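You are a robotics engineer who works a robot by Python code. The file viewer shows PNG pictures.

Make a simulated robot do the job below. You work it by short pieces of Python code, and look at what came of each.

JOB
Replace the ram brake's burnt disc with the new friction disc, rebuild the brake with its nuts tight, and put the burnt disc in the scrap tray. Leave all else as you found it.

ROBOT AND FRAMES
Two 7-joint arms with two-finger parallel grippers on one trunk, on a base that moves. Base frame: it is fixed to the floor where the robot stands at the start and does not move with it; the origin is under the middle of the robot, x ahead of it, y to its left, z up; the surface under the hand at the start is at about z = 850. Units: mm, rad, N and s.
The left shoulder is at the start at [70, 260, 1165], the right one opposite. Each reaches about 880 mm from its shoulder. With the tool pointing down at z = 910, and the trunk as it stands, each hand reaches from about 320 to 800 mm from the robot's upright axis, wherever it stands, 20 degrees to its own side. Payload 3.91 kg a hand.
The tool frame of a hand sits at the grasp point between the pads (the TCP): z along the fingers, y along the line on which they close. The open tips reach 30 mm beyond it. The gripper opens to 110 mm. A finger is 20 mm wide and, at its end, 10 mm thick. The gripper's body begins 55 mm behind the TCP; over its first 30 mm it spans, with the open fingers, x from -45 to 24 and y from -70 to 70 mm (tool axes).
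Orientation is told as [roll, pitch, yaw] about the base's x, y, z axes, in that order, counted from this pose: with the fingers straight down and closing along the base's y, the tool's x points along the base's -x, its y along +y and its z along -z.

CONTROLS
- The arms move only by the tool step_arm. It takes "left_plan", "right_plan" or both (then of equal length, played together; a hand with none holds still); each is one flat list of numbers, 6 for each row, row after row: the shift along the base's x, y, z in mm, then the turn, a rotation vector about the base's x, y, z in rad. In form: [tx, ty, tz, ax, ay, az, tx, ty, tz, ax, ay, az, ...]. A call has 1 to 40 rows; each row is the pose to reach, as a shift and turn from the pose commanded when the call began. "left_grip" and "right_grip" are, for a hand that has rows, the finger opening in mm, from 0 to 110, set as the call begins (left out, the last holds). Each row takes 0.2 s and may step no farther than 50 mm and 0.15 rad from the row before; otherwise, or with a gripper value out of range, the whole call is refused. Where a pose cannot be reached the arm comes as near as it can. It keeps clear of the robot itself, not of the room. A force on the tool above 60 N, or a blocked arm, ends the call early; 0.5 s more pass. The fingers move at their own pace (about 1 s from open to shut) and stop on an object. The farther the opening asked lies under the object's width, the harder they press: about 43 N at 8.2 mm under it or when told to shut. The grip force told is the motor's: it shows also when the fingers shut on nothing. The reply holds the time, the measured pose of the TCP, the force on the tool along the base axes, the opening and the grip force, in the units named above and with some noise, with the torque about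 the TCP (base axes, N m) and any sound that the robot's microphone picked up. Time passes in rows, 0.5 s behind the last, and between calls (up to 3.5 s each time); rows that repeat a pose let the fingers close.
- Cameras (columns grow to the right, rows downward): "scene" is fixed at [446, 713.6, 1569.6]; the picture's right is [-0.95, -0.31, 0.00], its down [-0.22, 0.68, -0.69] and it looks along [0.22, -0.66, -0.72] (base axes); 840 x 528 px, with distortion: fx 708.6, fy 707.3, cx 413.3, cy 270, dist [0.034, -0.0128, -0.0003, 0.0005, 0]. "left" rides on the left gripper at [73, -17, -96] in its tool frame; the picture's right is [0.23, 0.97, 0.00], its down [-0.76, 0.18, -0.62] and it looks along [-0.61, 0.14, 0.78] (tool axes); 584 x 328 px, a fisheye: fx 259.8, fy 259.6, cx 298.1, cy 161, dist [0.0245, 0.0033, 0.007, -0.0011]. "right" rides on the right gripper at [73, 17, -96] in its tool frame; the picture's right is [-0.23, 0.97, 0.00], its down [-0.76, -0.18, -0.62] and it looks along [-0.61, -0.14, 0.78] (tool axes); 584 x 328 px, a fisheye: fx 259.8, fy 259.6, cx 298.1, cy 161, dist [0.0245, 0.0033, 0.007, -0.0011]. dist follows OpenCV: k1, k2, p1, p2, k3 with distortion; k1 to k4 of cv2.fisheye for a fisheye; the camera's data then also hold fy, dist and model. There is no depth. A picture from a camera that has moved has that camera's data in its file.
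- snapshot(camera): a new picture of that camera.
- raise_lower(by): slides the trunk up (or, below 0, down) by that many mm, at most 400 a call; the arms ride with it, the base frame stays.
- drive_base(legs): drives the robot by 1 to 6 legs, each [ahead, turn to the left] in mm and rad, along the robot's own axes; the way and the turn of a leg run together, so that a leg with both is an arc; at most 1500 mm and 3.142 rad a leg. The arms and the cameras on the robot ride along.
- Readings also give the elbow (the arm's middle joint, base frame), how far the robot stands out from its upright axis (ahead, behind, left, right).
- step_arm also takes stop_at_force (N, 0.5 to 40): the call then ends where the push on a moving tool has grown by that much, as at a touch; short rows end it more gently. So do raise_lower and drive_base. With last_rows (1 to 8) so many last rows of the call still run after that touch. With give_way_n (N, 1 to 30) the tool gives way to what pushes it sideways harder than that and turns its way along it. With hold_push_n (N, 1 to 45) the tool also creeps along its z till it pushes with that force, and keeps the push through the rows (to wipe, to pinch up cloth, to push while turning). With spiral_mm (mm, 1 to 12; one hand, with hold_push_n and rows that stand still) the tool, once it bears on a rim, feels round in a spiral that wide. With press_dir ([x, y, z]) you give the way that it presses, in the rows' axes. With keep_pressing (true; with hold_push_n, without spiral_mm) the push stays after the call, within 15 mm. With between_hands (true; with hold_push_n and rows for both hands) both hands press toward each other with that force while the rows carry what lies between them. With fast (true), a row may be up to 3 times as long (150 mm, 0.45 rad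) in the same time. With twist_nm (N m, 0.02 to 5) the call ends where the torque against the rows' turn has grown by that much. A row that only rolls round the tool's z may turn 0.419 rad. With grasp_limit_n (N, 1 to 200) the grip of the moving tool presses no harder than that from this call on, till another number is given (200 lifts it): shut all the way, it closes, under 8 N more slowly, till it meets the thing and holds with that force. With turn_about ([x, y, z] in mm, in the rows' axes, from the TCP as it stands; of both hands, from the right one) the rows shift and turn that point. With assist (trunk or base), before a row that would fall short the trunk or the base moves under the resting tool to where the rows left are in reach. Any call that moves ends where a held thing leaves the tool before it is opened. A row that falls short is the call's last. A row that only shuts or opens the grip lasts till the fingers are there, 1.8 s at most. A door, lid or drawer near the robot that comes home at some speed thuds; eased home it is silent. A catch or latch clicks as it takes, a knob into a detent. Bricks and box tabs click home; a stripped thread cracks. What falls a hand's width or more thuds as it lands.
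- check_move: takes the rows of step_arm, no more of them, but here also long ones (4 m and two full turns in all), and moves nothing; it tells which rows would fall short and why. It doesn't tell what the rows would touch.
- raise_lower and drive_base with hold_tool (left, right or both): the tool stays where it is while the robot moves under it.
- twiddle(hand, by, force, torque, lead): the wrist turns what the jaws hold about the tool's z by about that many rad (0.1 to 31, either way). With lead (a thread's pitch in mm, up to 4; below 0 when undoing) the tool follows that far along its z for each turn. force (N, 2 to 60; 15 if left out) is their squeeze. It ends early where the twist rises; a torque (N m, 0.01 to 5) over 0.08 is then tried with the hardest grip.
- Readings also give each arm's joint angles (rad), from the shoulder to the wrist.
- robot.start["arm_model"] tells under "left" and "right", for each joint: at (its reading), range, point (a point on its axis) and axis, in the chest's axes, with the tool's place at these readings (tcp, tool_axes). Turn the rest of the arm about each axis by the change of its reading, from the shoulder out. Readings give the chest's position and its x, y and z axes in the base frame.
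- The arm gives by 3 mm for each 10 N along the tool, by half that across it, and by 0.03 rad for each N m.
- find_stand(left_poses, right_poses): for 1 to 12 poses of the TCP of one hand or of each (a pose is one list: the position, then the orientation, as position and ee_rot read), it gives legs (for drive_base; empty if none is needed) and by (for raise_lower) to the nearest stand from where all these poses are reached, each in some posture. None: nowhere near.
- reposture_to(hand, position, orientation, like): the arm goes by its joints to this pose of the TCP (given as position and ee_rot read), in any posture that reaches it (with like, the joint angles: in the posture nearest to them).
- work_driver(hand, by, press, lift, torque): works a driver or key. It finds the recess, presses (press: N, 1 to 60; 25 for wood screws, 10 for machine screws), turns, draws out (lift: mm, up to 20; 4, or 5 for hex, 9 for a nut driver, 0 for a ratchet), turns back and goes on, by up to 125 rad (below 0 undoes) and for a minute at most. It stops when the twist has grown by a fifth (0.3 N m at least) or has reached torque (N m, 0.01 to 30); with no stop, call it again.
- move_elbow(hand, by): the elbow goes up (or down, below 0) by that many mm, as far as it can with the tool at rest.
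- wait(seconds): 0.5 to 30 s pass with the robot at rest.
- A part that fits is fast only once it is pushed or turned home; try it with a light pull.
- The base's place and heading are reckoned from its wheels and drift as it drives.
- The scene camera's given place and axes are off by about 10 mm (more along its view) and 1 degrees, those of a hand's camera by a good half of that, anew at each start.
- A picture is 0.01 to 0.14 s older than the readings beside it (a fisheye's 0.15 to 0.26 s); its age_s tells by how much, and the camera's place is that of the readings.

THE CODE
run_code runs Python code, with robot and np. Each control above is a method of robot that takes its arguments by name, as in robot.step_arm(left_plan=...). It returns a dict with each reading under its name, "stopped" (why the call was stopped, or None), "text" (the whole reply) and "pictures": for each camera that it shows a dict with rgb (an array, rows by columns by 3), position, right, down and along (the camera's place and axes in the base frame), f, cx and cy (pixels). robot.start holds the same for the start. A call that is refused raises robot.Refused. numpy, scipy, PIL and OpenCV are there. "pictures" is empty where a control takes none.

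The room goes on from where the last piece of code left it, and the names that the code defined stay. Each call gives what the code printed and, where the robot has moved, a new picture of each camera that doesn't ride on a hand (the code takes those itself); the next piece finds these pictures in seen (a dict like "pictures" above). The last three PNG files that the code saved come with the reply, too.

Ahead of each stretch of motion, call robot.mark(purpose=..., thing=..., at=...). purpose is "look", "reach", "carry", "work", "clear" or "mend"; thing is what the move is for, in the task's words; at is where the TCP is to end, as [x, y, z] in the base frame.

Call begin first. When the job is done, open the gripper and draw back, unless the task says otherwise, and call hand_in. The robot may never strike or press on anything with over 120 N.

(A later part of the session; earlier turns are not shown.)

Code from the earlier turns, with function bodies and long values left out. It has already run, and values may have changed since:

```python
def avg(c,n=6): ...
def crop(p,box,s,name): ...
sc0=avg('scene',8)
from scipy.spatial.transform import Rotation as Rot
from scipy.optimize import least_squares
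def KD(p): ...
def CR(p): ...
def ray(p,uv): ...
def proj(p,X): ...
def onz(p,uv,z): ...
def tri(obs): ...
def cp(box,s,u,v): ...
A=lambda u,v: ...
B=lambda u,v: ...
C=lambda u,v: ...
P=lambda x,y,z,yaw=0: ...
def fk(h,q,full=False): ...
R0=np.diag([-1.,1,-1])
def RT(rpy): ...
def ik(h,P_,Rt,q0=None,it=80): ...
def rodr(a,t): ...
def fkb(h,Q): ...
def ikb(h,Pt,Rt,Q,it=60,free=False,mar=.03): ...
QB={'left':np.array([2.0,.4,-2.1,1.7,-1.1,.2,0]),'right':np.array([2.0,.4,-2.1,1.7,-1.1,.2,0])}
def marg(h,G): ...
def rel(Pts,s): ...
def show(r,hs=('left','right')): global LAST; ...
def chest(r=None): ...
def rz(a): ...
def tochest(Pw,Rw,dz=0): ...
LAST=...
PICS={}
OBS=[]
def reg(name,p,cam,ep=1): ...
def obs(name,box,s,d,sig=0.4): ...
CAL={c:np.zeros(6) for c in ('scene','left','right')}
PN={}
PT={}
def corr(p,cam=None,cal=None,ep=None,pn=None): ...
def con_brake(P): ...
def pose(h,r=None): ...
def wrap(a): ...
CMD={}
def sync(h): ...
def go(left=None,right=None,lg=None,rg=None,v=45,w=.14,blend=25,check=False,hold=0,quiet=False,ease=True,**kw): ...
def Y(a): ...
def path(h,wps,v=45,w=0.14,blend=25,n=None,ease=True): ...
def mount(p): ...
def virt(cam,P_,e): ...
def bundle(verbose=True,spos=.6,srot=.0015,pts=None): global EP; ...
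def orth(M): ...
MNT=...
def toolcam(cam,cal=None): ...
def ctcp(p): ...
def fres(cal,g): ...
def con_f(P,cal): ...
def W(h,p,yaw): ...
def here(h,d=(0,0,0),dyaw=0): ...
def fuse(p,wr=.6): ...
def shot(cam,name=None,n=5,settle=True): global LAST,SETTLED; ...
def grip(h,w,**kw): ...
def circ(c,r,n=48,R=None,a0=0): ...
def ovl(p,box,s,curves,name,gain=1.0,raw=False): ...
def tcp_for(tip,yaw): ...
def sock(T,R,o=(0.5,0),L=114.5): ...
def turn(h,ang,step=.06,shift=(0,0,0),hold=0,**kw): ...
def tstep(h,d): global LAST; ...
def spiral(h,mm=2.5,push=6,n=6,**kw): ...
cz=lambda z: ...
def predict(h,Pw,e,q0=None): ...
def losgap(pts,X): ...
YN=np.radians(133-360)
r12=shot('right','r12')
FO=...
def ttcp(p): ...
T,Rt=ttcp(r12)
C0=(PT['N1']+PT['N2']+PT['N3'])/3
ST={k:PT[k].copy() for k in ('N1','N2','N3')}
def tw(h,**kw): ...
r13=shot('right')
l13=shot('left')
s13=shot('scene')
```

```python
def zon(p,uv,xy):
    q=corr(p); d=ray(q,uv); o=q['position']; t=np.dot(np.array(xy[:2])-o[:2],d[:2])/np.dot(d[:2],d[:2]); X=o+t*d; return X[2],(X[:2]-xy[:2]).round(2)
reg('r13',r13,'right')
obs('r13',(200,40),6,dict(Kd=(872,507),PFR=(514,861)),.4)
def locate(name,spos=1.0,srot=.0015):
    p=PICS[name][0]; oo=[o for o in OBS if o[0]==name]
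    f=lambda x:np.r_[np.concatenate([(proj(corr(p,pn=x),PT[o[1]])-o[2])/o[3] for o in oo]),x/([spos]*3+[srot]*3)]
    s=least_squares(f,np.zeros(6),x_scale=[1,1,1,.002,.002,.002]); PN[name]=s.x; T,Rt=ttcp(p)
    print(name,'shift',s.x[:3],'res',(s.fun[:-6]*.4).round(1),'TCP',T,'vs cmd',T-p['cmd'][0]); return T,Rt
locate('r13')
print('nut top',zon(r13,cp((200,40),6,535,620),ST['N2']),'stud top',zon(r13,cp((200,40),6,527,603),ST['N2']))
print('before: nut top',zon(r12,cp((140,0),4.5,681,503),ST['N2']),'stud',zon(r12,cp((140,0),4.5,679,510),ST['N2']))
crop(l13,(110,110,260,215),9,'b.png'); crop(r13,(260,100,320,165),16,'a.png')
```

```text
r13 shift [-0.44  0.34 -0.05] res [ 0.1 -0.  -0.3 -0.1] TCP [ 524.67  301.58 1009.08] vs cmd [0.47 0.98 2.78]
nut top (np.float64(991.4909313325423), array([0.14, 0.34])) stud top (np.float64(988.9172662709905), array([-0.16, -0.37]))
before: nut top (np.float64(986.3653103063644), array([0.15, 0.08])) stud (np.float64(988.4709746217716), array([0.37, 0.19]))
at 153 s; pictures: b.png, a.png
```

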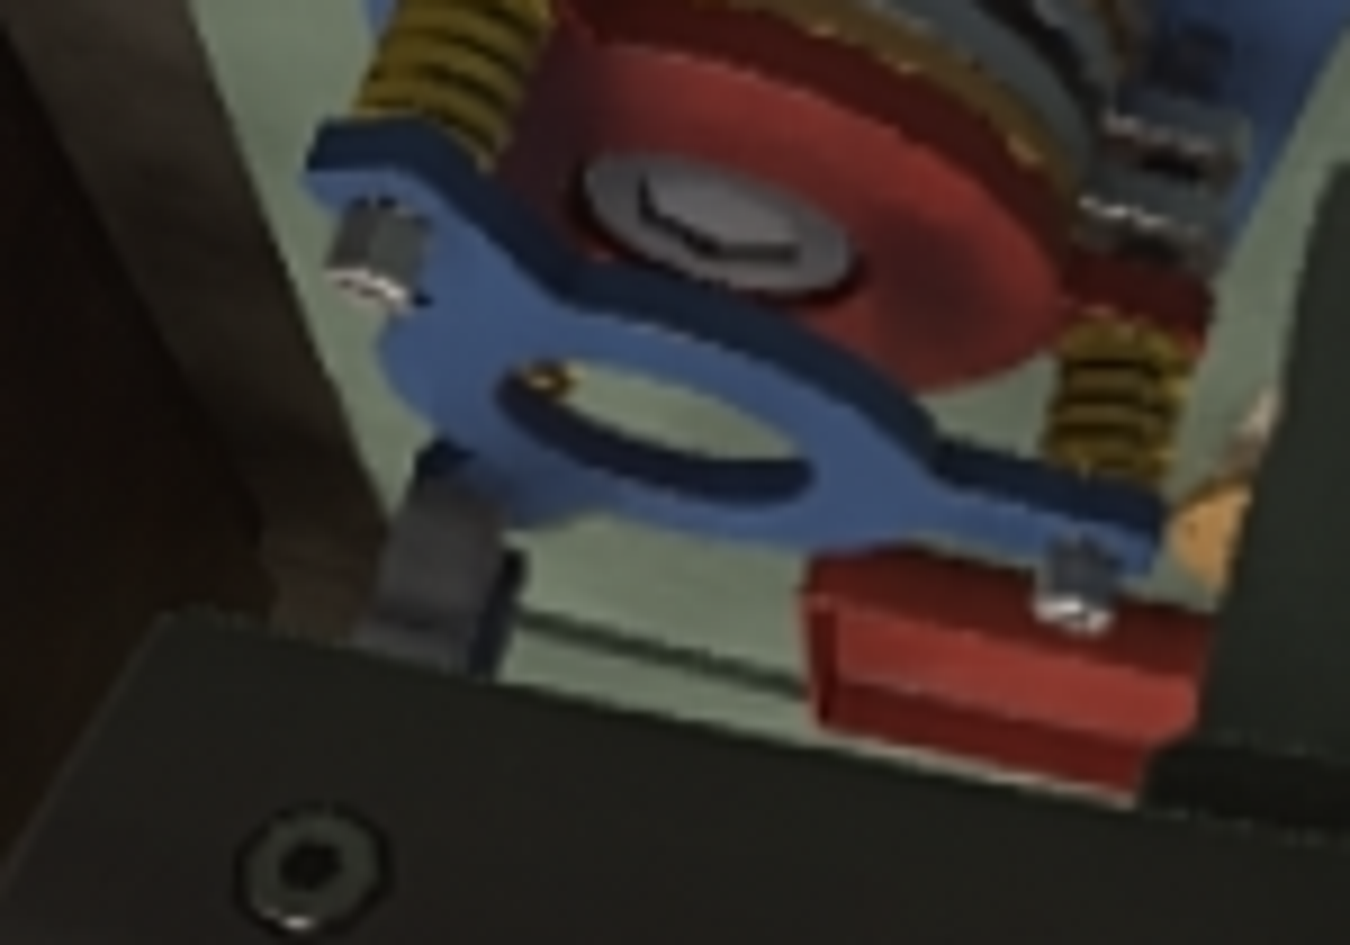

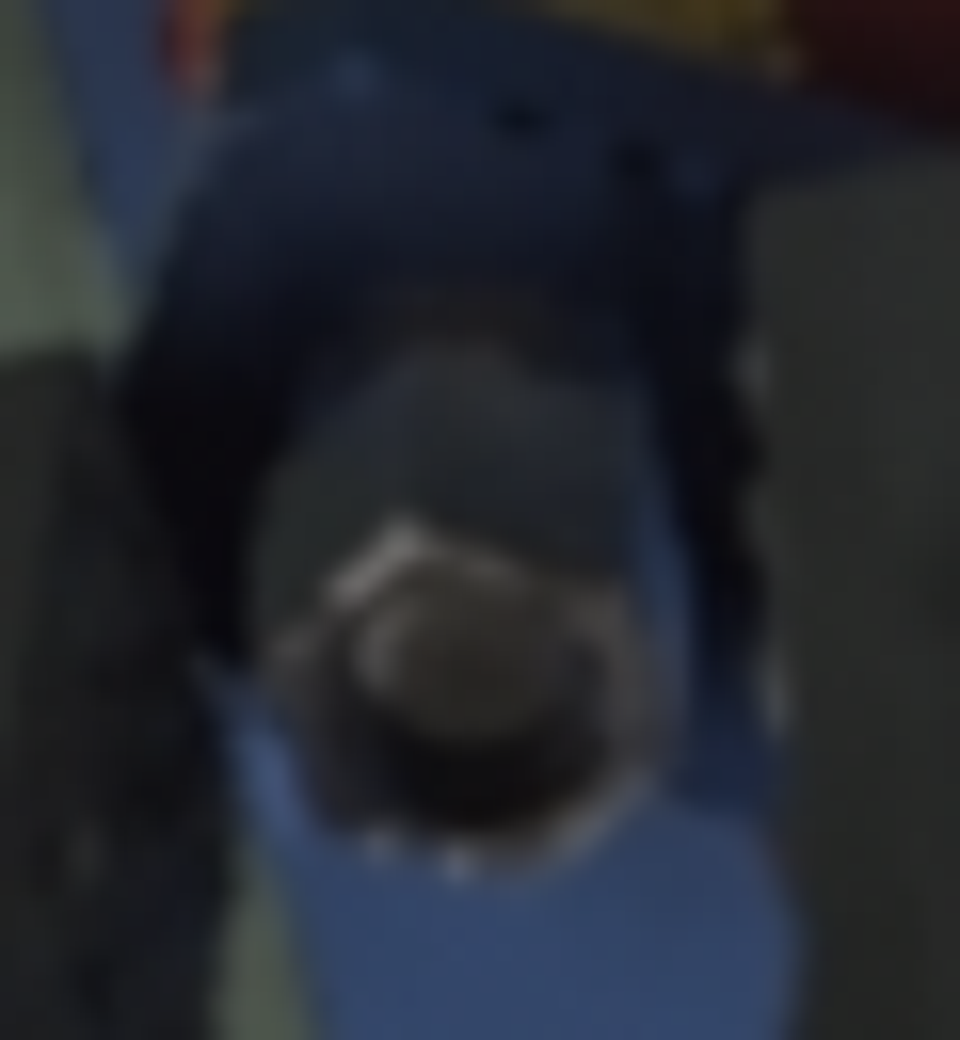

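```python
def roll(h,ang,dz=0,g=None,hold=0,step=.41,**kw):
    global LAST
    n=int(np.ceil(abs(ang)/step)); rows=[[0,0,dz*(i+1)/n,0,0,ang*(i+1)/n] for i in range(n)]; rows+=[rows[-1]]*hold
    if g is not None: kw[h+'_grip']=g
    r=robot.step_arm(**{h+'_plan':[float(a) for a in np.ravel(rows)]},**kw); LAST=r
    if r['stopped']:
        print('STOP',r['stopped']); p,e=pose(h); CMD[h][0][2]=p[2]; y0=CMD[h][1][2]; CMD[h][1][2]=y0+wrap(e[2]-y0-ang/2)+ang/2
    else: CMD[h][0][2]+=dz; CMD[h][1][2]+=ang
    print('  roll %.2f'%ang,r[h+'_position'],r[h+'_ee_rot'],'F',r[h+'_force'],'T',r[h+'_ft_torque'],'w',r[h+'_grip_width'],r[h+'_finger_force'],'j5,7',r[h+'_joint angles'][4],r[h+'_joint angles'][6],'t',r['t'],[l for l in r['text'].split('\n') if 'sound' in l or 'heard' in l or 'short' in l] or '')
    return r
def gq(h,w,**kw):
    global LAST
    r=robot.step_arm(**{h+'_plan':[0]*6,h+'_grip':w},**kw); LAST=r
    print('  grip',r[h+'_grip_width'],r[h+'_finger_force'],'F',r[h+'_force'],'T',r[h+'_ft_torque'],r['stopped'] or '','t',r['t']); return r
CMD['right']=[np.array([524.2,300.6,1009.3]),Y(-0.11)]
F5=5*np.pi/3
roll('right',-F5,dz=1.5,g=22)
gq('right',0,grasp_limit_n=15)
r=roll('right',F5,dz=3.0,hold=1,twist_nm=.4)
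```

```text
roll -5.24 [524.1, 301.1, 1012.2] [-0.001, -0.003, 0.939] F [-0.9, 0.2, 0.0] T [-0.03, 0.02, 0.03] w 21.7 0.0 j5,7 -1.196 2.672 t 156.4 
  grip 12.4 13.7 F [2.3, -2.1, 1.1] T [-0.01, 0.0, 0.02]  t 157.6
  roll 5.24 [524.8, 301.0, 1012.2] [0.004, 0.001, -0.103] F [0.3, 1.0, -3.9] T [0.01, 0.03, -0.04] w 12.3 13.6 j5,7 -0.977 -2.559 t 160.8
at 161 s; pictures: scene
```

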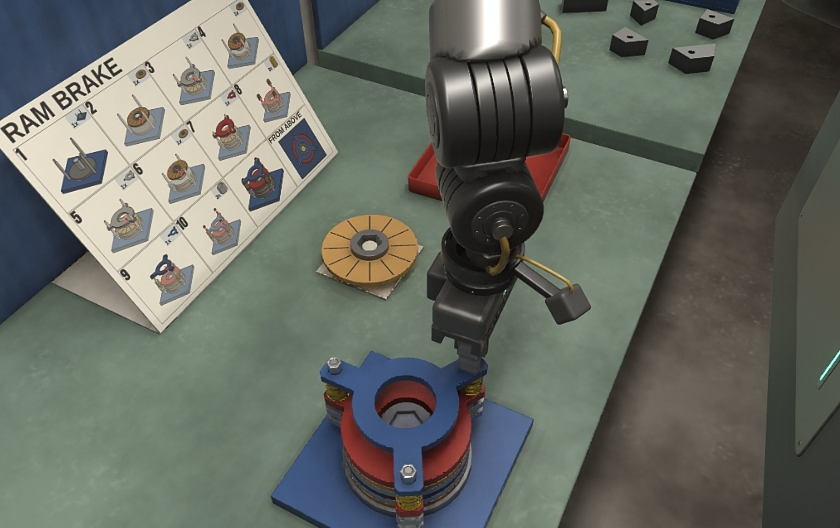

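```python
def roll(h,ang,dz=0,g=None,hold=0,step=.41,dxy=(0,0),**kw):
    global LAST
    n=int(np.ceil(abs(ang)/step)); rows=[[dxy[0]*(i+1)/n,dxy[1]*(i+1)/n,dz*(i+1)/n,0,0,ang*(i+1)/n] for i in range(n)]; rows+=[rows[-1]]*hold
    if g is not None: kw[h+'_grip']=g; rows=[[0]*6]+rows
    r=robot.step_arm(**{h+'_plan':[float(a) for a in np.ravel(rows)]},**kw); LAST=r
    if r['stopped']:
        print('STOP',r['stopped']); p,e=pose(h); CMD[h][0][2]=p[2]; y0=CMD[h][1][2]; CMD[h][1][2]=y0+wrap(e[2]-y0-ang/2)+ang/2
    else: CMD[h][0]+=[dxy[0],dxy[1],dz]; CMD[h][1][2]+=ang
    print('  roll %.2f'%ang,r[h+'_position'],r[h+'_ee_rot'],'F',r[h+'_force'],'T',r[h+'_ft_torque'],'w',r[h+'_grip_width'],r[h+'_finger_force'],'j5,7',r[h+'_joint angles'][4],r[h+'_joint angles'][6],'t',r['t'],[l for l in r['text'].split('\n') if 'sound' in l or 'heard' in l or 'short' in l or 'mean' in l] or '')
    return r
def unscrew(n,back0=-1.8,rise=1.15,pull=2.3):
    for i in range(n):
        r=roll('right',-F5,dz=back0 if i==0 else -pull,g=22)
        if r['stopped']: return False
        r=roll('right',F5,dz=rise+pull,g=0,hold=2,grasp_limit_n=15,twist_nm=.4)
        if r['stopped'] or r['right_grip_width']>13.5 or r['right_grip_width']<11: return False
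        if r['right_force'][2]>-2.2: return True
    return False
print(unscrew(4))
r14=shot('right'); crop(r14,(260,100,320,165),12,'a.png'); print(r14['T'])
```

```text
roll -5.24 [525.0, 301.4, 1011.9] [0.001, 0.003, 0.937] F [-0.2, 1.0, 0.4] T [0.0, -0.01, 0.01] w 21.6 0.0 j5,7 -1.206 2.662 t 164.7 
  roll 5.24 [524.2, 300.6, 1014.8] [0.0, -0.005, -0.098] F [3.2, -1.0, -0.6] T [-0.02, -0.05, 0.0] w 12.6 14.8 j5,7 -0.983 -2.552 t 168.8 ['left_mean force: [-0.16, 0.1, -1.0]', 'right_mean force: [3.94, -1.38, -0.77]']
True
[ 524.73  300.3  1014.22]
at 169 s; pictures: scene, a.png
```

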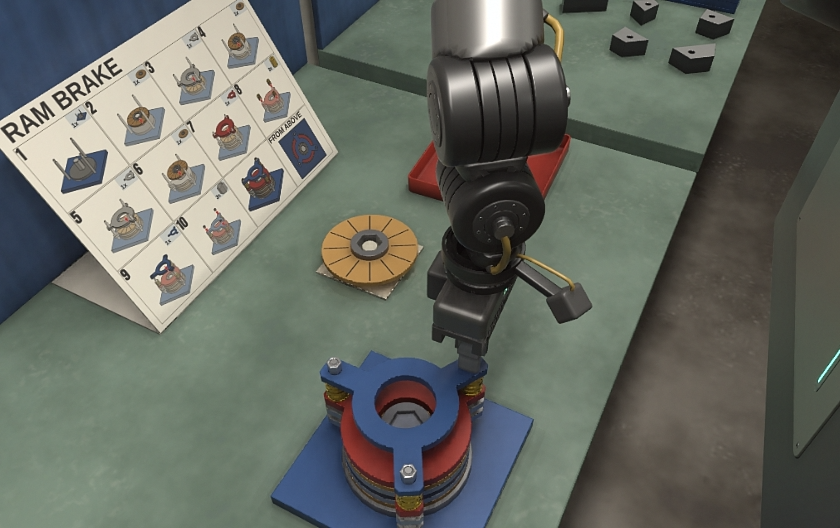

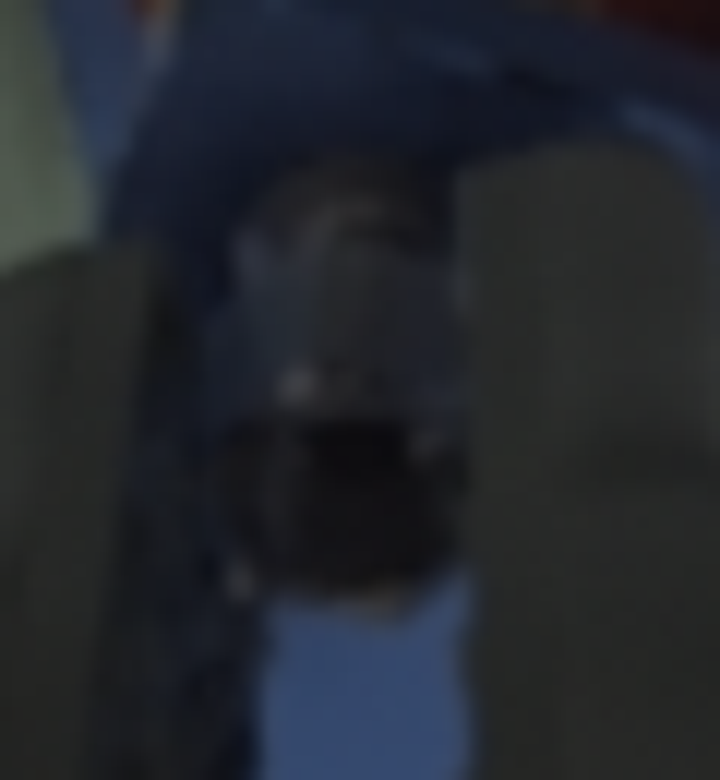

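```python
go(right=[here('right',(.5,-.2,3)),here('right',(.5,-.2,12))],v=2,blend=.5,stop_at_force=6,ease=False)
r14=shot('right'); ovl(r14,(240,80,340,180),9,[],'a.png',1.6); print(r14['T']); show(LAST,('right',))
```

```text
right [526.5, 300.4, 1028.0] [0.003, -0.001, -0.105] F [-0.4, 0.4, 0.1] T [0.02, 0.0, 0.01] w 12.6 14.8 q [1.904, -0.007, -2.056, 2.187, -0.988, 0.01, -2.543]
right joints allow a turn about the tool's z of: [5.585, -0.349]
  meas-cmd [ 1.8  -0.    0.55] [ 3. -1.  5.]
[ 526.03  299.82 1027.67]
right [526.5, 300.4, 1028.0] [0.001, -0.001, -0.105] F [0.0, 0.2, 0.1] T [0.02, 0.0, 0.02] w 12.6 13.8 q [1.904, -0.007, -2.056, 2.187, -0.988, 0.01, -2.543]
at 172 s; pictures: scene, a.png
```

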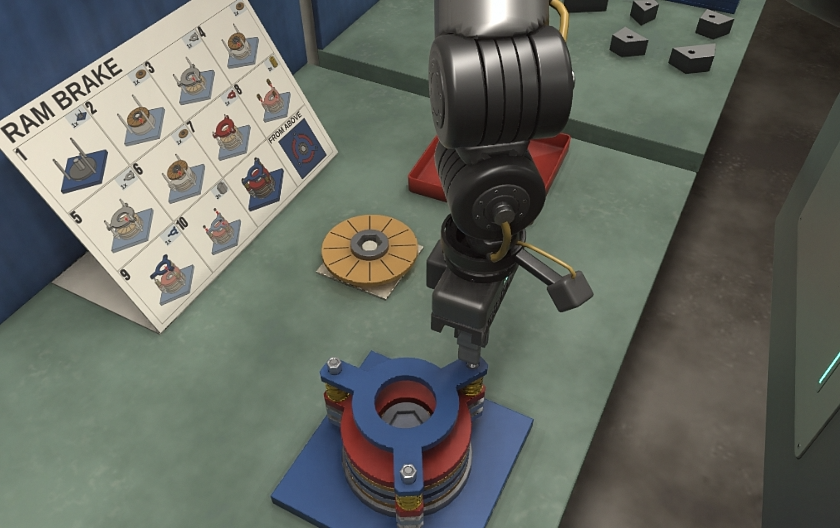

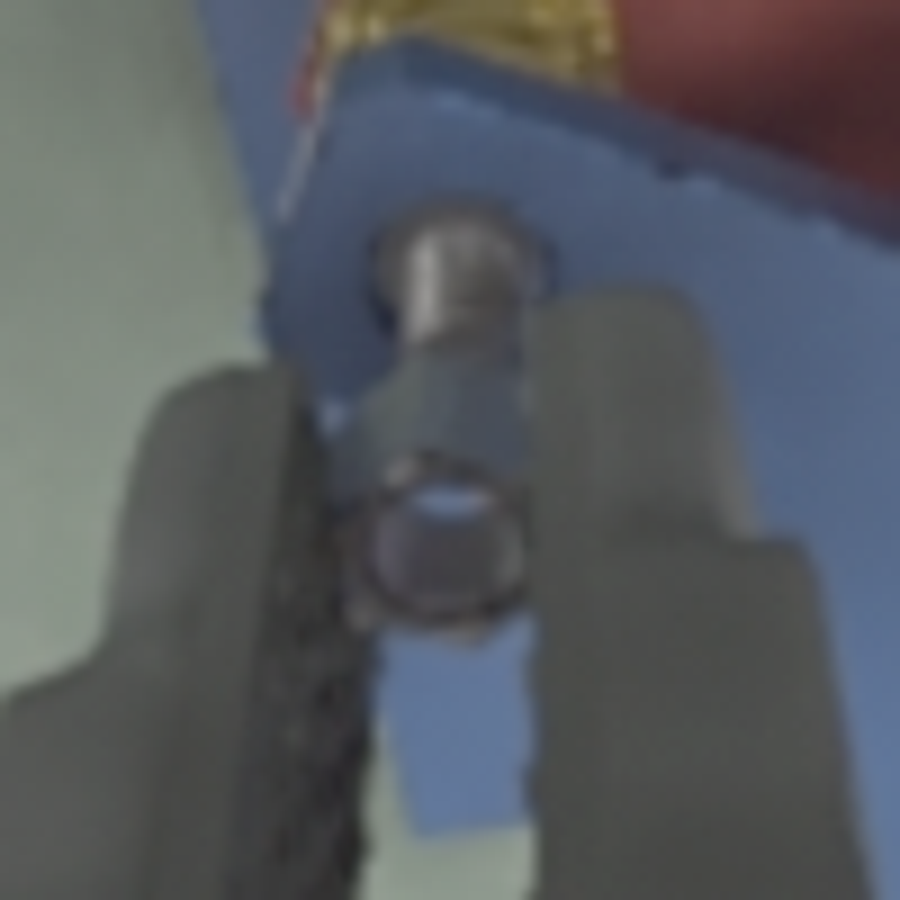

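```python
xs=np.arange(400,881,30); ys=np.arange(520,-281,-40)
G=np.array([[x,y] for y in ys for x in xs],float)
out={}
for z in (882,960,1045):
    Gc=np.array([tochest(np.r_[g,z],np.eye(3))[0] for g in G])
    Q,e=ikb('right',Gc,RT([0,0,np.pi]),np.tile(QB['right'],(len(G),1)),free=True,it=80,mar=.08); out[z]=((e<2)&(Q[:,3]>.3)).reshape(len(ys),-1)
print('     ',' '.join('%3d'%x for x in xs))
for i,y in enumerate(ys): print('%5d'%y,' '.join(''.join(c if out[z][i,j] else '.' for z,c in zip((882,960,1045),'lmh')) for j in range(len(xs))))
q=corr(sc0)
print('tray rim',onz(q,[cp((140,90),3.3,*u) for u in [(886,287),(1045,62),(1422,150),(1292,405)]],878),'bottom',onz(q,[cp((140,90),3.3,*u) for u in [(887,332),(1290,443)]],851))
print('edge',onz(q,[[697,171],[640,320],[562,527]],851),'sheet',onz(q,[[160,333],[338,152]],851))
```

```text
400 430 460 490 520 550 580 610 640 670 700 730 760 790 820 850 880
  520 ... ... ... ... ... ... ... ... ... ... ... ... ... ... ... ... ...
  480 ... ... ... ... ... ... ... ... ... ... ... ... ... ... ... ... ...
  440 ... ... ... lmh lmh lmh lmh lmh lmh .mh ... ... ... ... ... ... ...
  400 ... lmh lmh lmh lmh lmh lmh lmh lmh lmh lmh .mh ... ... ... ... ...
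  360 lmh lmh lmh lmh lmh lmh lmh lmh lmh lmh lmh lmh .mh ..h ... ... ...
  320 lm. lmh lmh lmh lmh lmh lmh lmh lmh lmh lmh lmh lmh lmh ..h ... ...
  280 l.. lm. lmh lmh lmh lmh lmh lmh lmh lmh lmh lmh lmh lmh .mh ... ...
  240 l.. l.. lm. lmh lmh lmh lmh lmh lmh lmh lmh lmh lmh lmh lmh ... ...
  200 l.. l.. l.. lm. lmh lmh lmh lmh lmh lmh lmh lmh lmh lmh lmh ..h ...
  160 ... l.. l.. lm. lmh lmh lmh lmh lmh lmh lmh lmh lmh lmh lmh .mh ...
  120 ... l.. l.. lm. lmh lmh lmh lmh lmh lmh lmh lmh lmh lmh lmh .mh ...
   80 ... l.. l.. lm. lmh lmh lmh lmh lmh lmh lmh lmh lmh lmh lmh .mh ...
   40 ... l.. l.. lm. lmh lmh lmh lmh lmh lmh lmh lmh lmh lmh lmh .mh ...
    0 l.. l.. l.. lm. lmh lmh lmh lmh lmh lmh lmh lmh lmh lmh lmh ..h ...
  -40 l.. l.. lm. lmh lmh lmh lmh lmh lmh lmh lmh lmh lmh lmh lmh ... ...
  -80 l.. lm. lm. lmh lmh lmh lmh lmh lmh lmh lmh lmh lmh lmh .mh ... ...
 -120 lm. lm. lmh lmh lmh lmh lmh lmh lmh lmh lmh lmh lmh lmh ..h ... ...
 -160 lm. lm. lm. lmh lmh lmh lmh lmh lmh lmh lmh lmh lmh .mh ... ... ...
 -200 lm. lm. lm. lm. lmh lmh lmh lmh lmh lmh lmh lmh lmh ... ... ... ...
 -240 lmh lm. lm. lm. lmh lmh lmh lmh lmh lmh lmh lmh ..h ... ... ... ...
 -280 lmh lm. lm. lm. lmh lmh lmh lmh lmh lmh lmh .mh ... ... ... ... ...
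tray rim [[ 716.03  -72.8   878.  ]
 [ 694.2  -266.66  878.  ]
 [ 499.83 -246.78  878.  ]
 [ 523.45  -47.63  878.  ]] bottom [[716.08 -73.   851.  ]
 [522.42 -53.06 851.  ]]
edge [[ 299.52 -247.11  851.  ]
 [ 354.03   83.71  851.  ]
 [ 403.47  383.18  851.  ]] sheet [[ 931.49  284.76  851.  ]
 [ 855.59 -130.57  851.  ]]
at 172 s; pictures: none, as the robot has not moved
```

```python
NP={'N2':np.array([610,190.]),'N3':np.array([652,185.]),'N1':np.array([694,180.])}
YS=-2.75
robot.mark(purpose='carry',thing='nut 2 to the bench',at=[610,190,883])
p=CMD['right'][0].copy(); y=CMD['right'][1][2]
args=dict(right=[(p+[5,-10,12],Y(y-.2)),(np.array([590,200,1030.]),Y(-1.4)),(np.r_[NP['N2'],960],Y(-2.3)),(np.r_[NP['N2'],892],Y(YS))])
go(**args,check=True)
go(**args)
go(right=[here('right',(0,0,-14))],v=2.5,stop_at_force=3,ease=False)
```

```text
21 rows: every row is in reach
right [611.4, 188.0, 892.0] [0.002, 0.004, -2.753] F [-0.1, 0.6, 0.3] T [-0.01, -0.02, -0.01] w 12.6 14.2 q [1.553, 0.298, -2.162, 1.836, -0.997, -0.169, -0.517]
right joints allow a turn about the tool's z of: [3.665, -2.618]
  meas-cmd [ 1.4 -2.   0. ] [ 2.  4. -3.]
STOPPED: stopped in row 6 (right hand): the force on the tool changed by as much as was asked; the commanded pose now lies on the row's line, as far along as the tool got
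right [610.3, 189.4, 880.4] [0.002, 0.004, -2.751] F [0.6, -0.3, 1.3] T [-0.01, 0.04, 0.02] w 12.6 14.1 q [1.525, 0.295, -2.169, 1.813, -0.983, -0.187, -0.536]
right joints allow a turn about the tool's z of: [3.665, -2.618]|stopped in row 6 (right hand): the force on the tool changed by as much as was asked; the commanded pose now lies on the row's line, as far along as the tool got
at 178 s; pictures: scene
```

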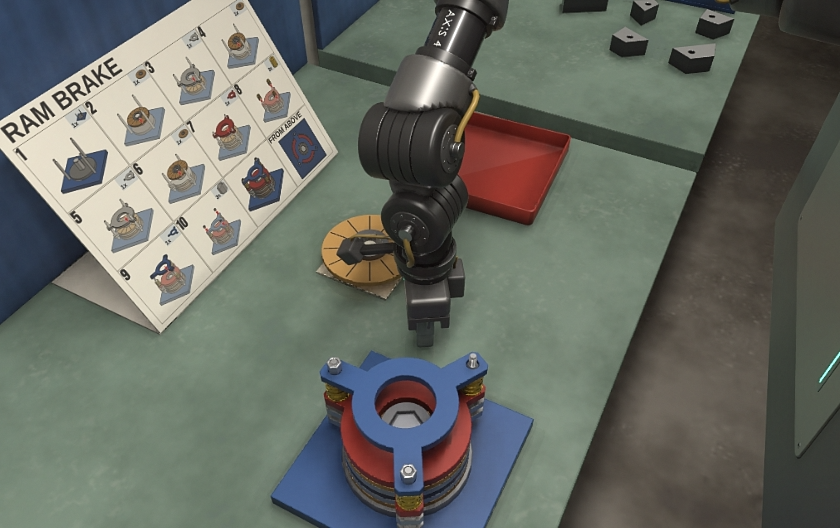

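```python
def go(left=None,right=None,lg=None,rg=None,v=45,w=.14,blend=25,check=False,hold=0,quiet=False,ease=True,pre=0,**kw):
    pl={h:x for h,x in (('left',left),('right',right)) if x is not None}
    n=max(len(path(h,x,v,w,blend,ease=ease)[0]) for h,x in pl.items())
    ends={}; RW={}
    for h,x in pl.items():
        rows,ends[h]=path(h,x,v,w,blend,n,ease); rows=np.vstack([np.zeros((pre,6)),rows]+[rows[-1:]]*hold); RW[h]=rows; kw[h+'_plan']=[float(a) for a in rows.ravel()]
    if check:
        t=robot.check_move(**{k:v_ for k,v_ in kw.items() if k.endswith('_plan')})['text']; print(n,'rows:',t); return 'every row is in reach' in t
    if lg is not None: kw['left_grip']=lg
    if rg is not None: kw['right_grip']=rg
    r=robot.step_arm(**kw); show(r,() if quiet else tuple(pl))
    extra=[l for l in r['text'].split('\n') if not l.startswith(('t:','left_','right_','trunk','robot x','stands','chest','stopped','left joints','right joints'))]
    if extra: print('|'.join(extra))
    for h in pl:
        p,e=pose(h)
        if r.get('stopped') or 'hold_push_n' in kw or 'give_way_n' in kw:
            rows=np.vstack([np.zeros(6),RW[h]]); u=np.linspace(0,len(rows)-1,len(rows)*40); X=np.stack([np.interp(u,np.arange(len(rows)),rows[:,k]) for k in range(6)],1)
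            Ra=Rot.from_euler('xyz',CMD[h][1]); E=Rot.from_rotvec(X[:,3:])*Ra
            dist=np.linalg.norm(X[:,:3]+CMD[h][0]-p,axis=1)**2+((E*Rot.from_euler('xyz',e).inv()).magnitude()*150)**2; i=np.argmin(dist)
            y=CMD[h][1][2]+X[i,5]
            if r.get('stopped') and "row's line" in r['stopped']:
                ee=E[i].as_euler('xyz'); ee[2]=y+wrap(ee[2]-y); CMD[h]=[X[i,:3]+CMD[h][0],ee]
            else:
                e[2]=y+wrap(e[2]-y); CMD[h]=[p,e]
        else:
            CMD[h]=[ends[h][:3].copy(),ends[h][3:].copy()]
            if not quiet: print('  meas-cmd',p-CMD[h][0],(wrap(e-CMD[h][1])*1000).round())
    return r
def gos(**a):
    c={k:v for k,v in a.items() if k in('left','right','v','w','blend','ease')}
    if not go(check=True,**c): raise RuntimeError('short')
    return go(**a)
CMD['right']=[np.array([610,190,880.4]),Y(YS)]
SET={'N2':(CMD['right'][0].copy(),YS)}
robot.mark(purpose='clear',thing='nut 2',at=[610,190,930])
gq('right',24)
r15=shot('right'); ovl(r15,(200,60,380,200),6,[],'a.png',1.3)
for k in ('N3','N1'):
    for yw in (-287,-347):
        q,e,_=predict('right',np.r_[ST[k][:2],1006],[0,0,np.radians(yw)],q0=[1.8,0,-2,2,-1.1,0,2.5]); print(k,yw,q,e)
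```

```text
grip 23.8 0.1 F [0.7, 0.8, 0.5] T [-0.01, 0.02, 0.02]  t 178.7
N3 -287 [ 1.79 -0.09 -2.07  1.58 -1.05  0.21  1.92] 1.2294955262311265e-13
N3 -347 [ 1.73 -0.07 -1.98  1.56 -1.15  0.16  2.93] 1.4836813123612939e-13
N1 -287 [ 1.71 -0.29 -1.89  1.7  -1.2   0.09  2.23] 2.892304024195501e-13
N1 -347 [ 1.71 -0.29 -1.88  1.7  -1.2   0.09  3.28] 2.9769857952385235e-13
at 179 s; pictures: scene, a.png
```

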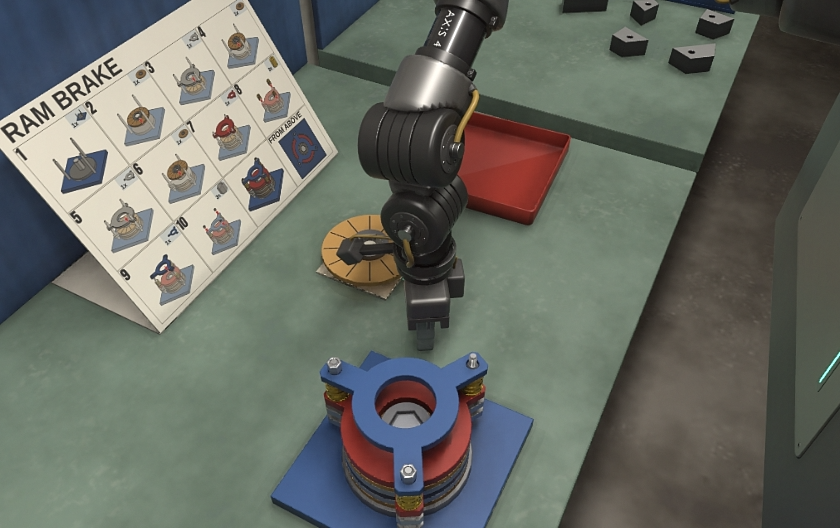

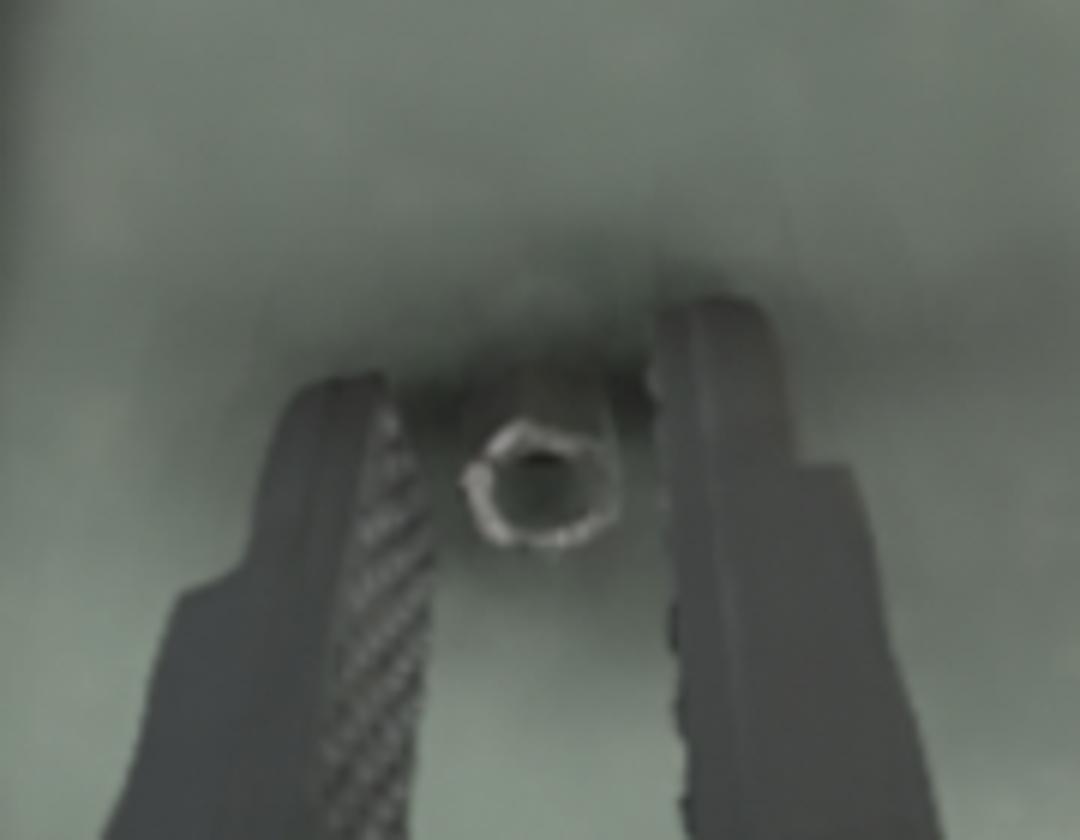

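```python
def intool(cam,uv,z):
    return onz(toolcam(cam),uv,z)
print(intool('right',cp((200,60),6,545,487),18.4))
robot.mark(purpose='reach',thing='nut 3',at=[654.5,348.7,1007])
Y3=np.radians(-335); p=CMD['right'][0].copy()
ROFF=np.array([.7,.3,0])
t=np.r_[ST['N3'][:2],0]-ROFF
gos(right=[(p+[0,0,25],Y(YS-.05)),(np.array([615,205,1000.]),Y(-3.7)),(np.array([640,290,1052.]),Y(-4.9)),(t+[0,0,1048],Y(Y3+.15)),(t+[0,0,1030],Y(Y3))],blend=18)
r16=shot('right','r16'); print(r16['T'],r16['off'])
ovl(r16,(140,0,460,200),4.5,[[PT[k]] for k in PT if k[0] in 'NKP'],'a.png',1.2)
```

```text
[ 0.44  0.71 18.4 ]
24 rows: every row is in reach
right [653.9, 348.9, 1027.4] [0.0, 0.002, 0.438] F [-0.1, -0.6, 0.6] T [-0.03, -0.01, 0.0] w 23.8 0.0 q [1.752, -0.052, -1.922, 1.583, -1.21, 0.178, 2.716]
  meas-cmd [ 0.12  0.49 -2.6 ] [0. 2. 2.]
[ 654.42  348.17 1027.26] [ 0.65 -0.24 -2.74]
at 185 s; pictures: scene, a.png
```

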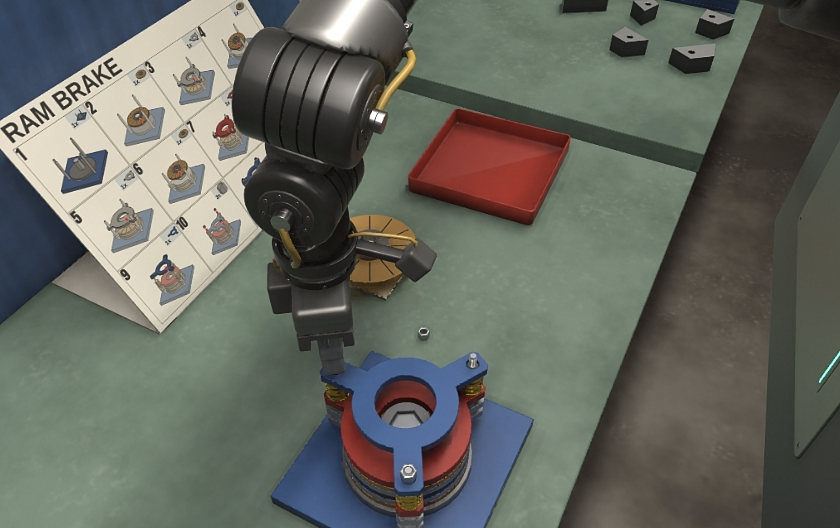

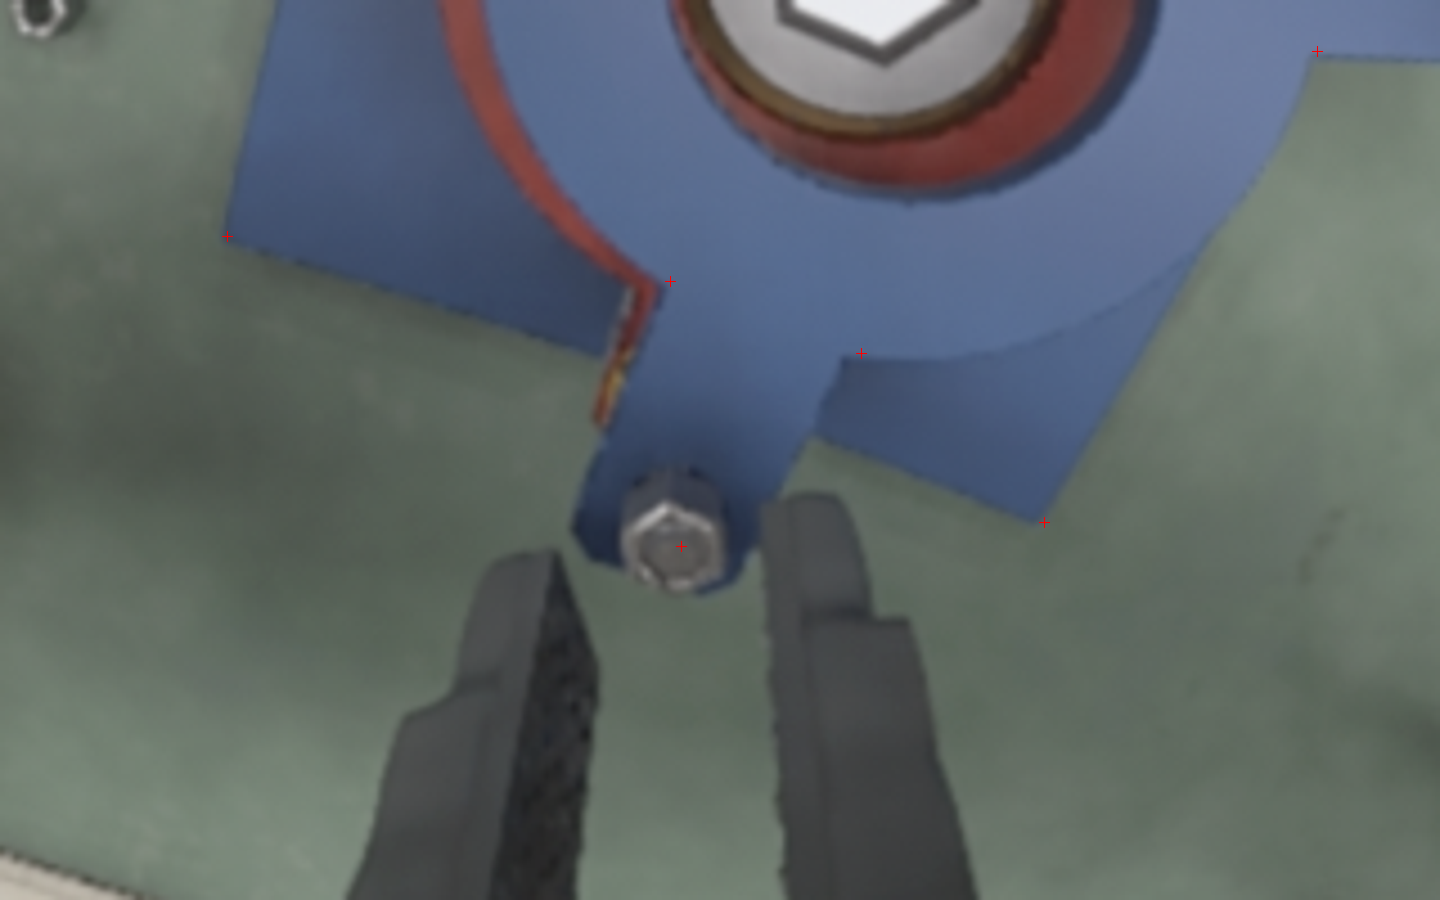

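```python
obs('r16',(140,0),4.5,dict(N3=(673,547),PFR=(224,238),PFL=(1041,525)),.35)
T,Rt=locate('r16')
d=ST['N3']-(T+Rt@[0,0,T[2]-987]); print(d)
zoff=T[2]-CMD['right'][0][2]
tgt=CMD['right'][0]+[d[0],d[1],0]; tgt[2]=1007.3-zoff; print(tgt)
go(right=[(tgt+[0,0,10],Y(Y3)),(tgt,Y(Y3))],v=10,blend=3)
robot.mark(purpose='work',thing='spin nut 3 off',at=[654.5,348.7,1014])
def spin_off(nfree=4,rise=1.1,pull=2.4,nmax=7):
    for i in range(nmax):
        pl=pull if i>=nfree else 0
        r=roll('right',F5,dz=rise+pl,g=0,hold=2 if pl else 0,grasp_limit_n=15,twist_nm=.4)
        if r['stopped'] or not 11<r['right_grip_width']<13.5: return False
        if pl and r['right_force'][2]>-2.2: return True
        r=roll('right',-F5,dz=-pl,g=22)
        if r['stopped']: return False
    return False
print(spin_off())
```

```text
r16 shift [-0.3   1.03  0.09] res [ 0.2  0.2 -0.1 -0.  -0.1 -0.4] TCP [ 654.05  349.17 1027.28] vs cmd [ 0.28  0.76 -2.72]
[ 0.54 -0.39 -0.06]
[ 654.31  348.02 1010.02]
right [653.0, 348.0, 1008.5] [-0.002, 0.002, 0.44] F [0.2, -0.7, 0.3] T [-0.01, 0.0, -0.01] w 23.8 0.1 q [1.714, -0.056, -1.939, 1.569, -1.196, 0.147, 2.704]
  meas-cmd [-1.31 -0.02 -1.52] [-2.  2.  4.]
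  roll 5.24 [655.4, 348.3, 1008.9] [0.004, 0.003, -0.608] F [-0.2, 0.8, 0.1] T [0.08, 0.1, -0.02] w 12.6 12.5 j5,7 -0.88 -2.403 t 190.1 
  roll -5.24 [653.7, 348.2, 1010.5] [-0.002, 0.001, 0.437] F [0.3, -0.7, -0.5] T [0.01, 0.03, 0.01] w 21.6 0.1 j5,7 -1.225 2.695 t 193.6 
  roll 5.24 [654.4, 349.3, 1013.1] [0.005, 0.001, -0.605] F [-0.2, 1.6, -0.5] T [0.07, -0.03, 0.01] w 12.3 13.6 j5,7 -0.859 -2.395 t 197.7 
  roll -5.24 [654.0, 349.4, 1012.8] [-0.001, 0.002, 0.44] F [-0.2, 1.2, -0.2] T [0.0, -0.02, 0.02] w 21.7 0.1 j5,7 -1.251 2.681 t 201.3 
  roll 5.24 [656.4, 348.2, 1013.5] [0.003, 0.001, -0.604] F [-1.2, -1.2, 1.9] T [-0.07, -0.06, -0.04] w 12.9 11.9 j5,7 -0.848 -2.393 t 205.4 
  roll -5.24 [654.7, 348.4, 1012.9] [-0.001, -0.002, 0.434] F [-0.8, 0.2, 0.1] T [-0.01, -0.04, -0.03] w 21.4 0.0 j5,7 -1.248 2.688 t 208.9 
  roll 5.24 [654.6, 349.3, 1013.7] [0.003, 0.005, -0.608] F [-1.9, 1.4, -1.3] T [0.05, 0.0, -0.02] w 12.4 13.5 j5,7 -0.846 -2.393 t 212.9 
  roll -5.24 [654.4, 348.6, 1014.0] [0.005, -0.001, 0.437] F [0.1, -0.2, -0.4] T [-0.01, 0.02, -0.01] w 21.4 0.1 j5,7 -1.232 2.69 t 216.4 
  roll 5.24 [653.8, 349.8, 1015.3] [0.005, 0.005, -0.605] F [-1.8, 2.2, -7.8] T [-0.02, 0.0, 0.02] w 12.6 13.8 j5,7 -0.894 -2.412 t 220.6 ['left_mean force: [-0.18, -0.14, -1.19]', 'right_mean force: [-2.4, 1.2, -7.02]']
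  roll -5.24 [654.0, 349.4, 1015.1] [-0.001, -0.001, 0.438] F [-0.5, 0.4, 0.3] T [0.02, -0.03, 0.0] w 21.4 0.0 j5,7 -1.243 2.691 t 224.5 
  roll 5.24 [655.8, 347.3, 1017.8] [0.006, -0.001, -0.608] F [0.5, -0.7, -0.5] T [0.05, -0.03, 0.0] w 12.8 12.7 j5,7 -0.897 -2.405 t 228.5 ['left_mean force: [0.13, 0.29, -0.76]', 'right_mean force: [0.47, -0.22, 0.16]']
True
at 229 s; pictures: scene
```

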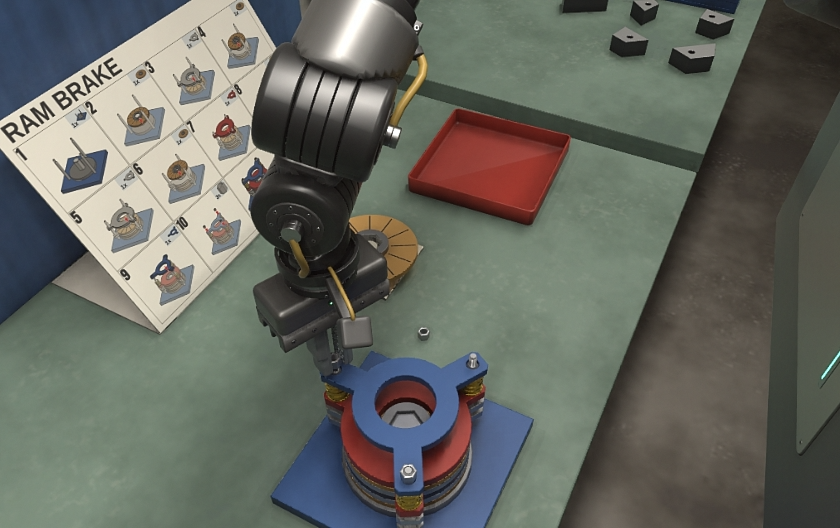

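```python
CMD['right'][0][2]-=1.7
def nut_down(k):
    robot.mark(purpose='carry',thing=f'nut {k[1]} to the bench',at=[*map(float,NP[k]),882])
    r=go(right=[here('right',(0,0,12))],v=4,stop_at_force=6,ease=False,quiet=True)
    if r['stopped']: return False
    p=CMD['right'][0].copy(); y=CMD['right'][1][2]; t=np.r_[NP[k],0]
    m=p*[1,1,0]*.25+t*.75
    gos(right=[(p+[0,0,10],Y(y-.1)),(m+[0,0,1035],Y(y*.55+YS*.45)),(t+[0,0,960],Y(YS+.4)),(t+[0,0,890],Y(YS))],blend=15)
    r=go(right=[here('right',(0,0,-12))],v=2.5,stop_at_force=3,ease=False)
    if not r['stopped']: return False
    SET[k]=(CMD['right'][0].copy(),YS)
    robot.mark(purpose='clear',thing=f'nut {k[1]}',at=[*map(float,NP[k]),910]); gq('right',24)
    p=shot('right'); ovl(p,(200,60,380,200),5,[],'a.png',1.3); return True
print(nut_down('N3'),CMD['right'])
```

```text
17 rows: every row is in reach
right [650.5, 184.5, 891.8] [0.003, 0.004, -2.747] F [1.2, 0.1, -0.1] T [-0.01, 0.01, 0.01] w 12.8 12.6 q [1.525, 0.302, -2.117, 1.676, -1.016, -0.105, -0.658]
  meas-cmd [-1.5 -0.5  1.8] [3. 4. 3.]
STOPPED: stopped in row 5 (right hand): the force on the tool changed by as much as was asked; the commanded pose now lies on the row's line, as far along as the tool got
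right [650.9, 185.7, 882.7] [0.003, 0.004, -2.745] F [0.5, -0.1, -0.4] T [-0.02, 0.01, 0.02] w 12.8 12.6 q [1.508, 0.291, -2.121, 1.655, -1.007, -0.11, -0.668]
  grip 23.6 0.1 F [-0.1, -0.4, 0.4] T [0.0, 0.0, 0.02]  t 235.6
True [array([652.  , 185.  , 882.72]), array([ 0.  ,  0.  , -2.75])]
at 236 s; pictures: scene, a.png
```

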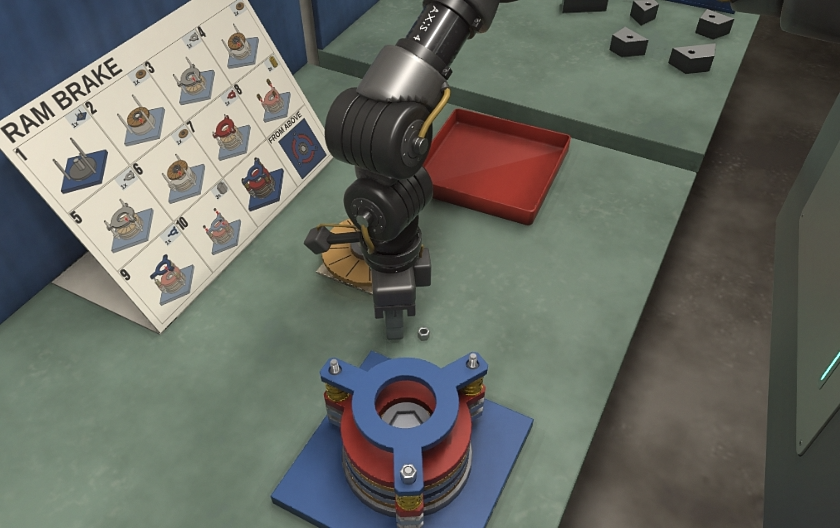

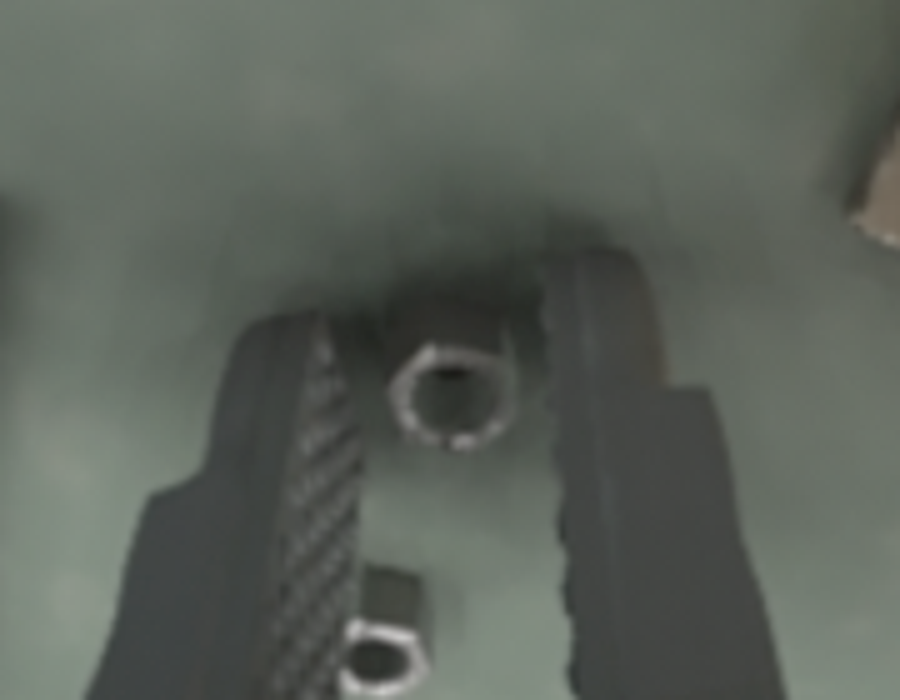

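```python
robot.mark(purpose='reach',thing='nut 1',at=[548,437.4,1007])
Y1=np.radians(-301); p=CMD['right'][0].copy()
t=np.r_[ST['N1'][:2],0]-[.2,.3,0]
gos(right=[(p+[0,0,25],Y(YS-.05)),(np.array([640,215,1020.]),Y(-3.5)),(np.array([600,320,1056.]),Y(-4.3)),(t+[0,0,1050],Y(Y1+.12)),(t+[0,0,1030],Y(Y1))],blend=18)
r17=shot('right','r17'); print(r17['T'],r17['off'])
ovl(r17,(140,0,460,200),4.5,[[PT[k]] for k in PT if k[0] in 'NKPH'],'a.png',1.2)
```

```text
20 rows: every row is in reach
right [547.4, 438.1, 1032.9] [0.005, -0.001, 1.027] F [0.0, -0.5, 0.2] T [-0.02, 0.01, -0.01] w 23.6 0.1 q [1.742, -0.271, -1.827, 1.724, -1.244, 0.119, 2.484]
  meas-cmd [-0.53  0.97  2.9 ] [ 5. -1. -3.]
[ 548.02  437.44 1032.01] [0.1  0.32 2.01]
at 241 s; pictures: scene, a.png
```

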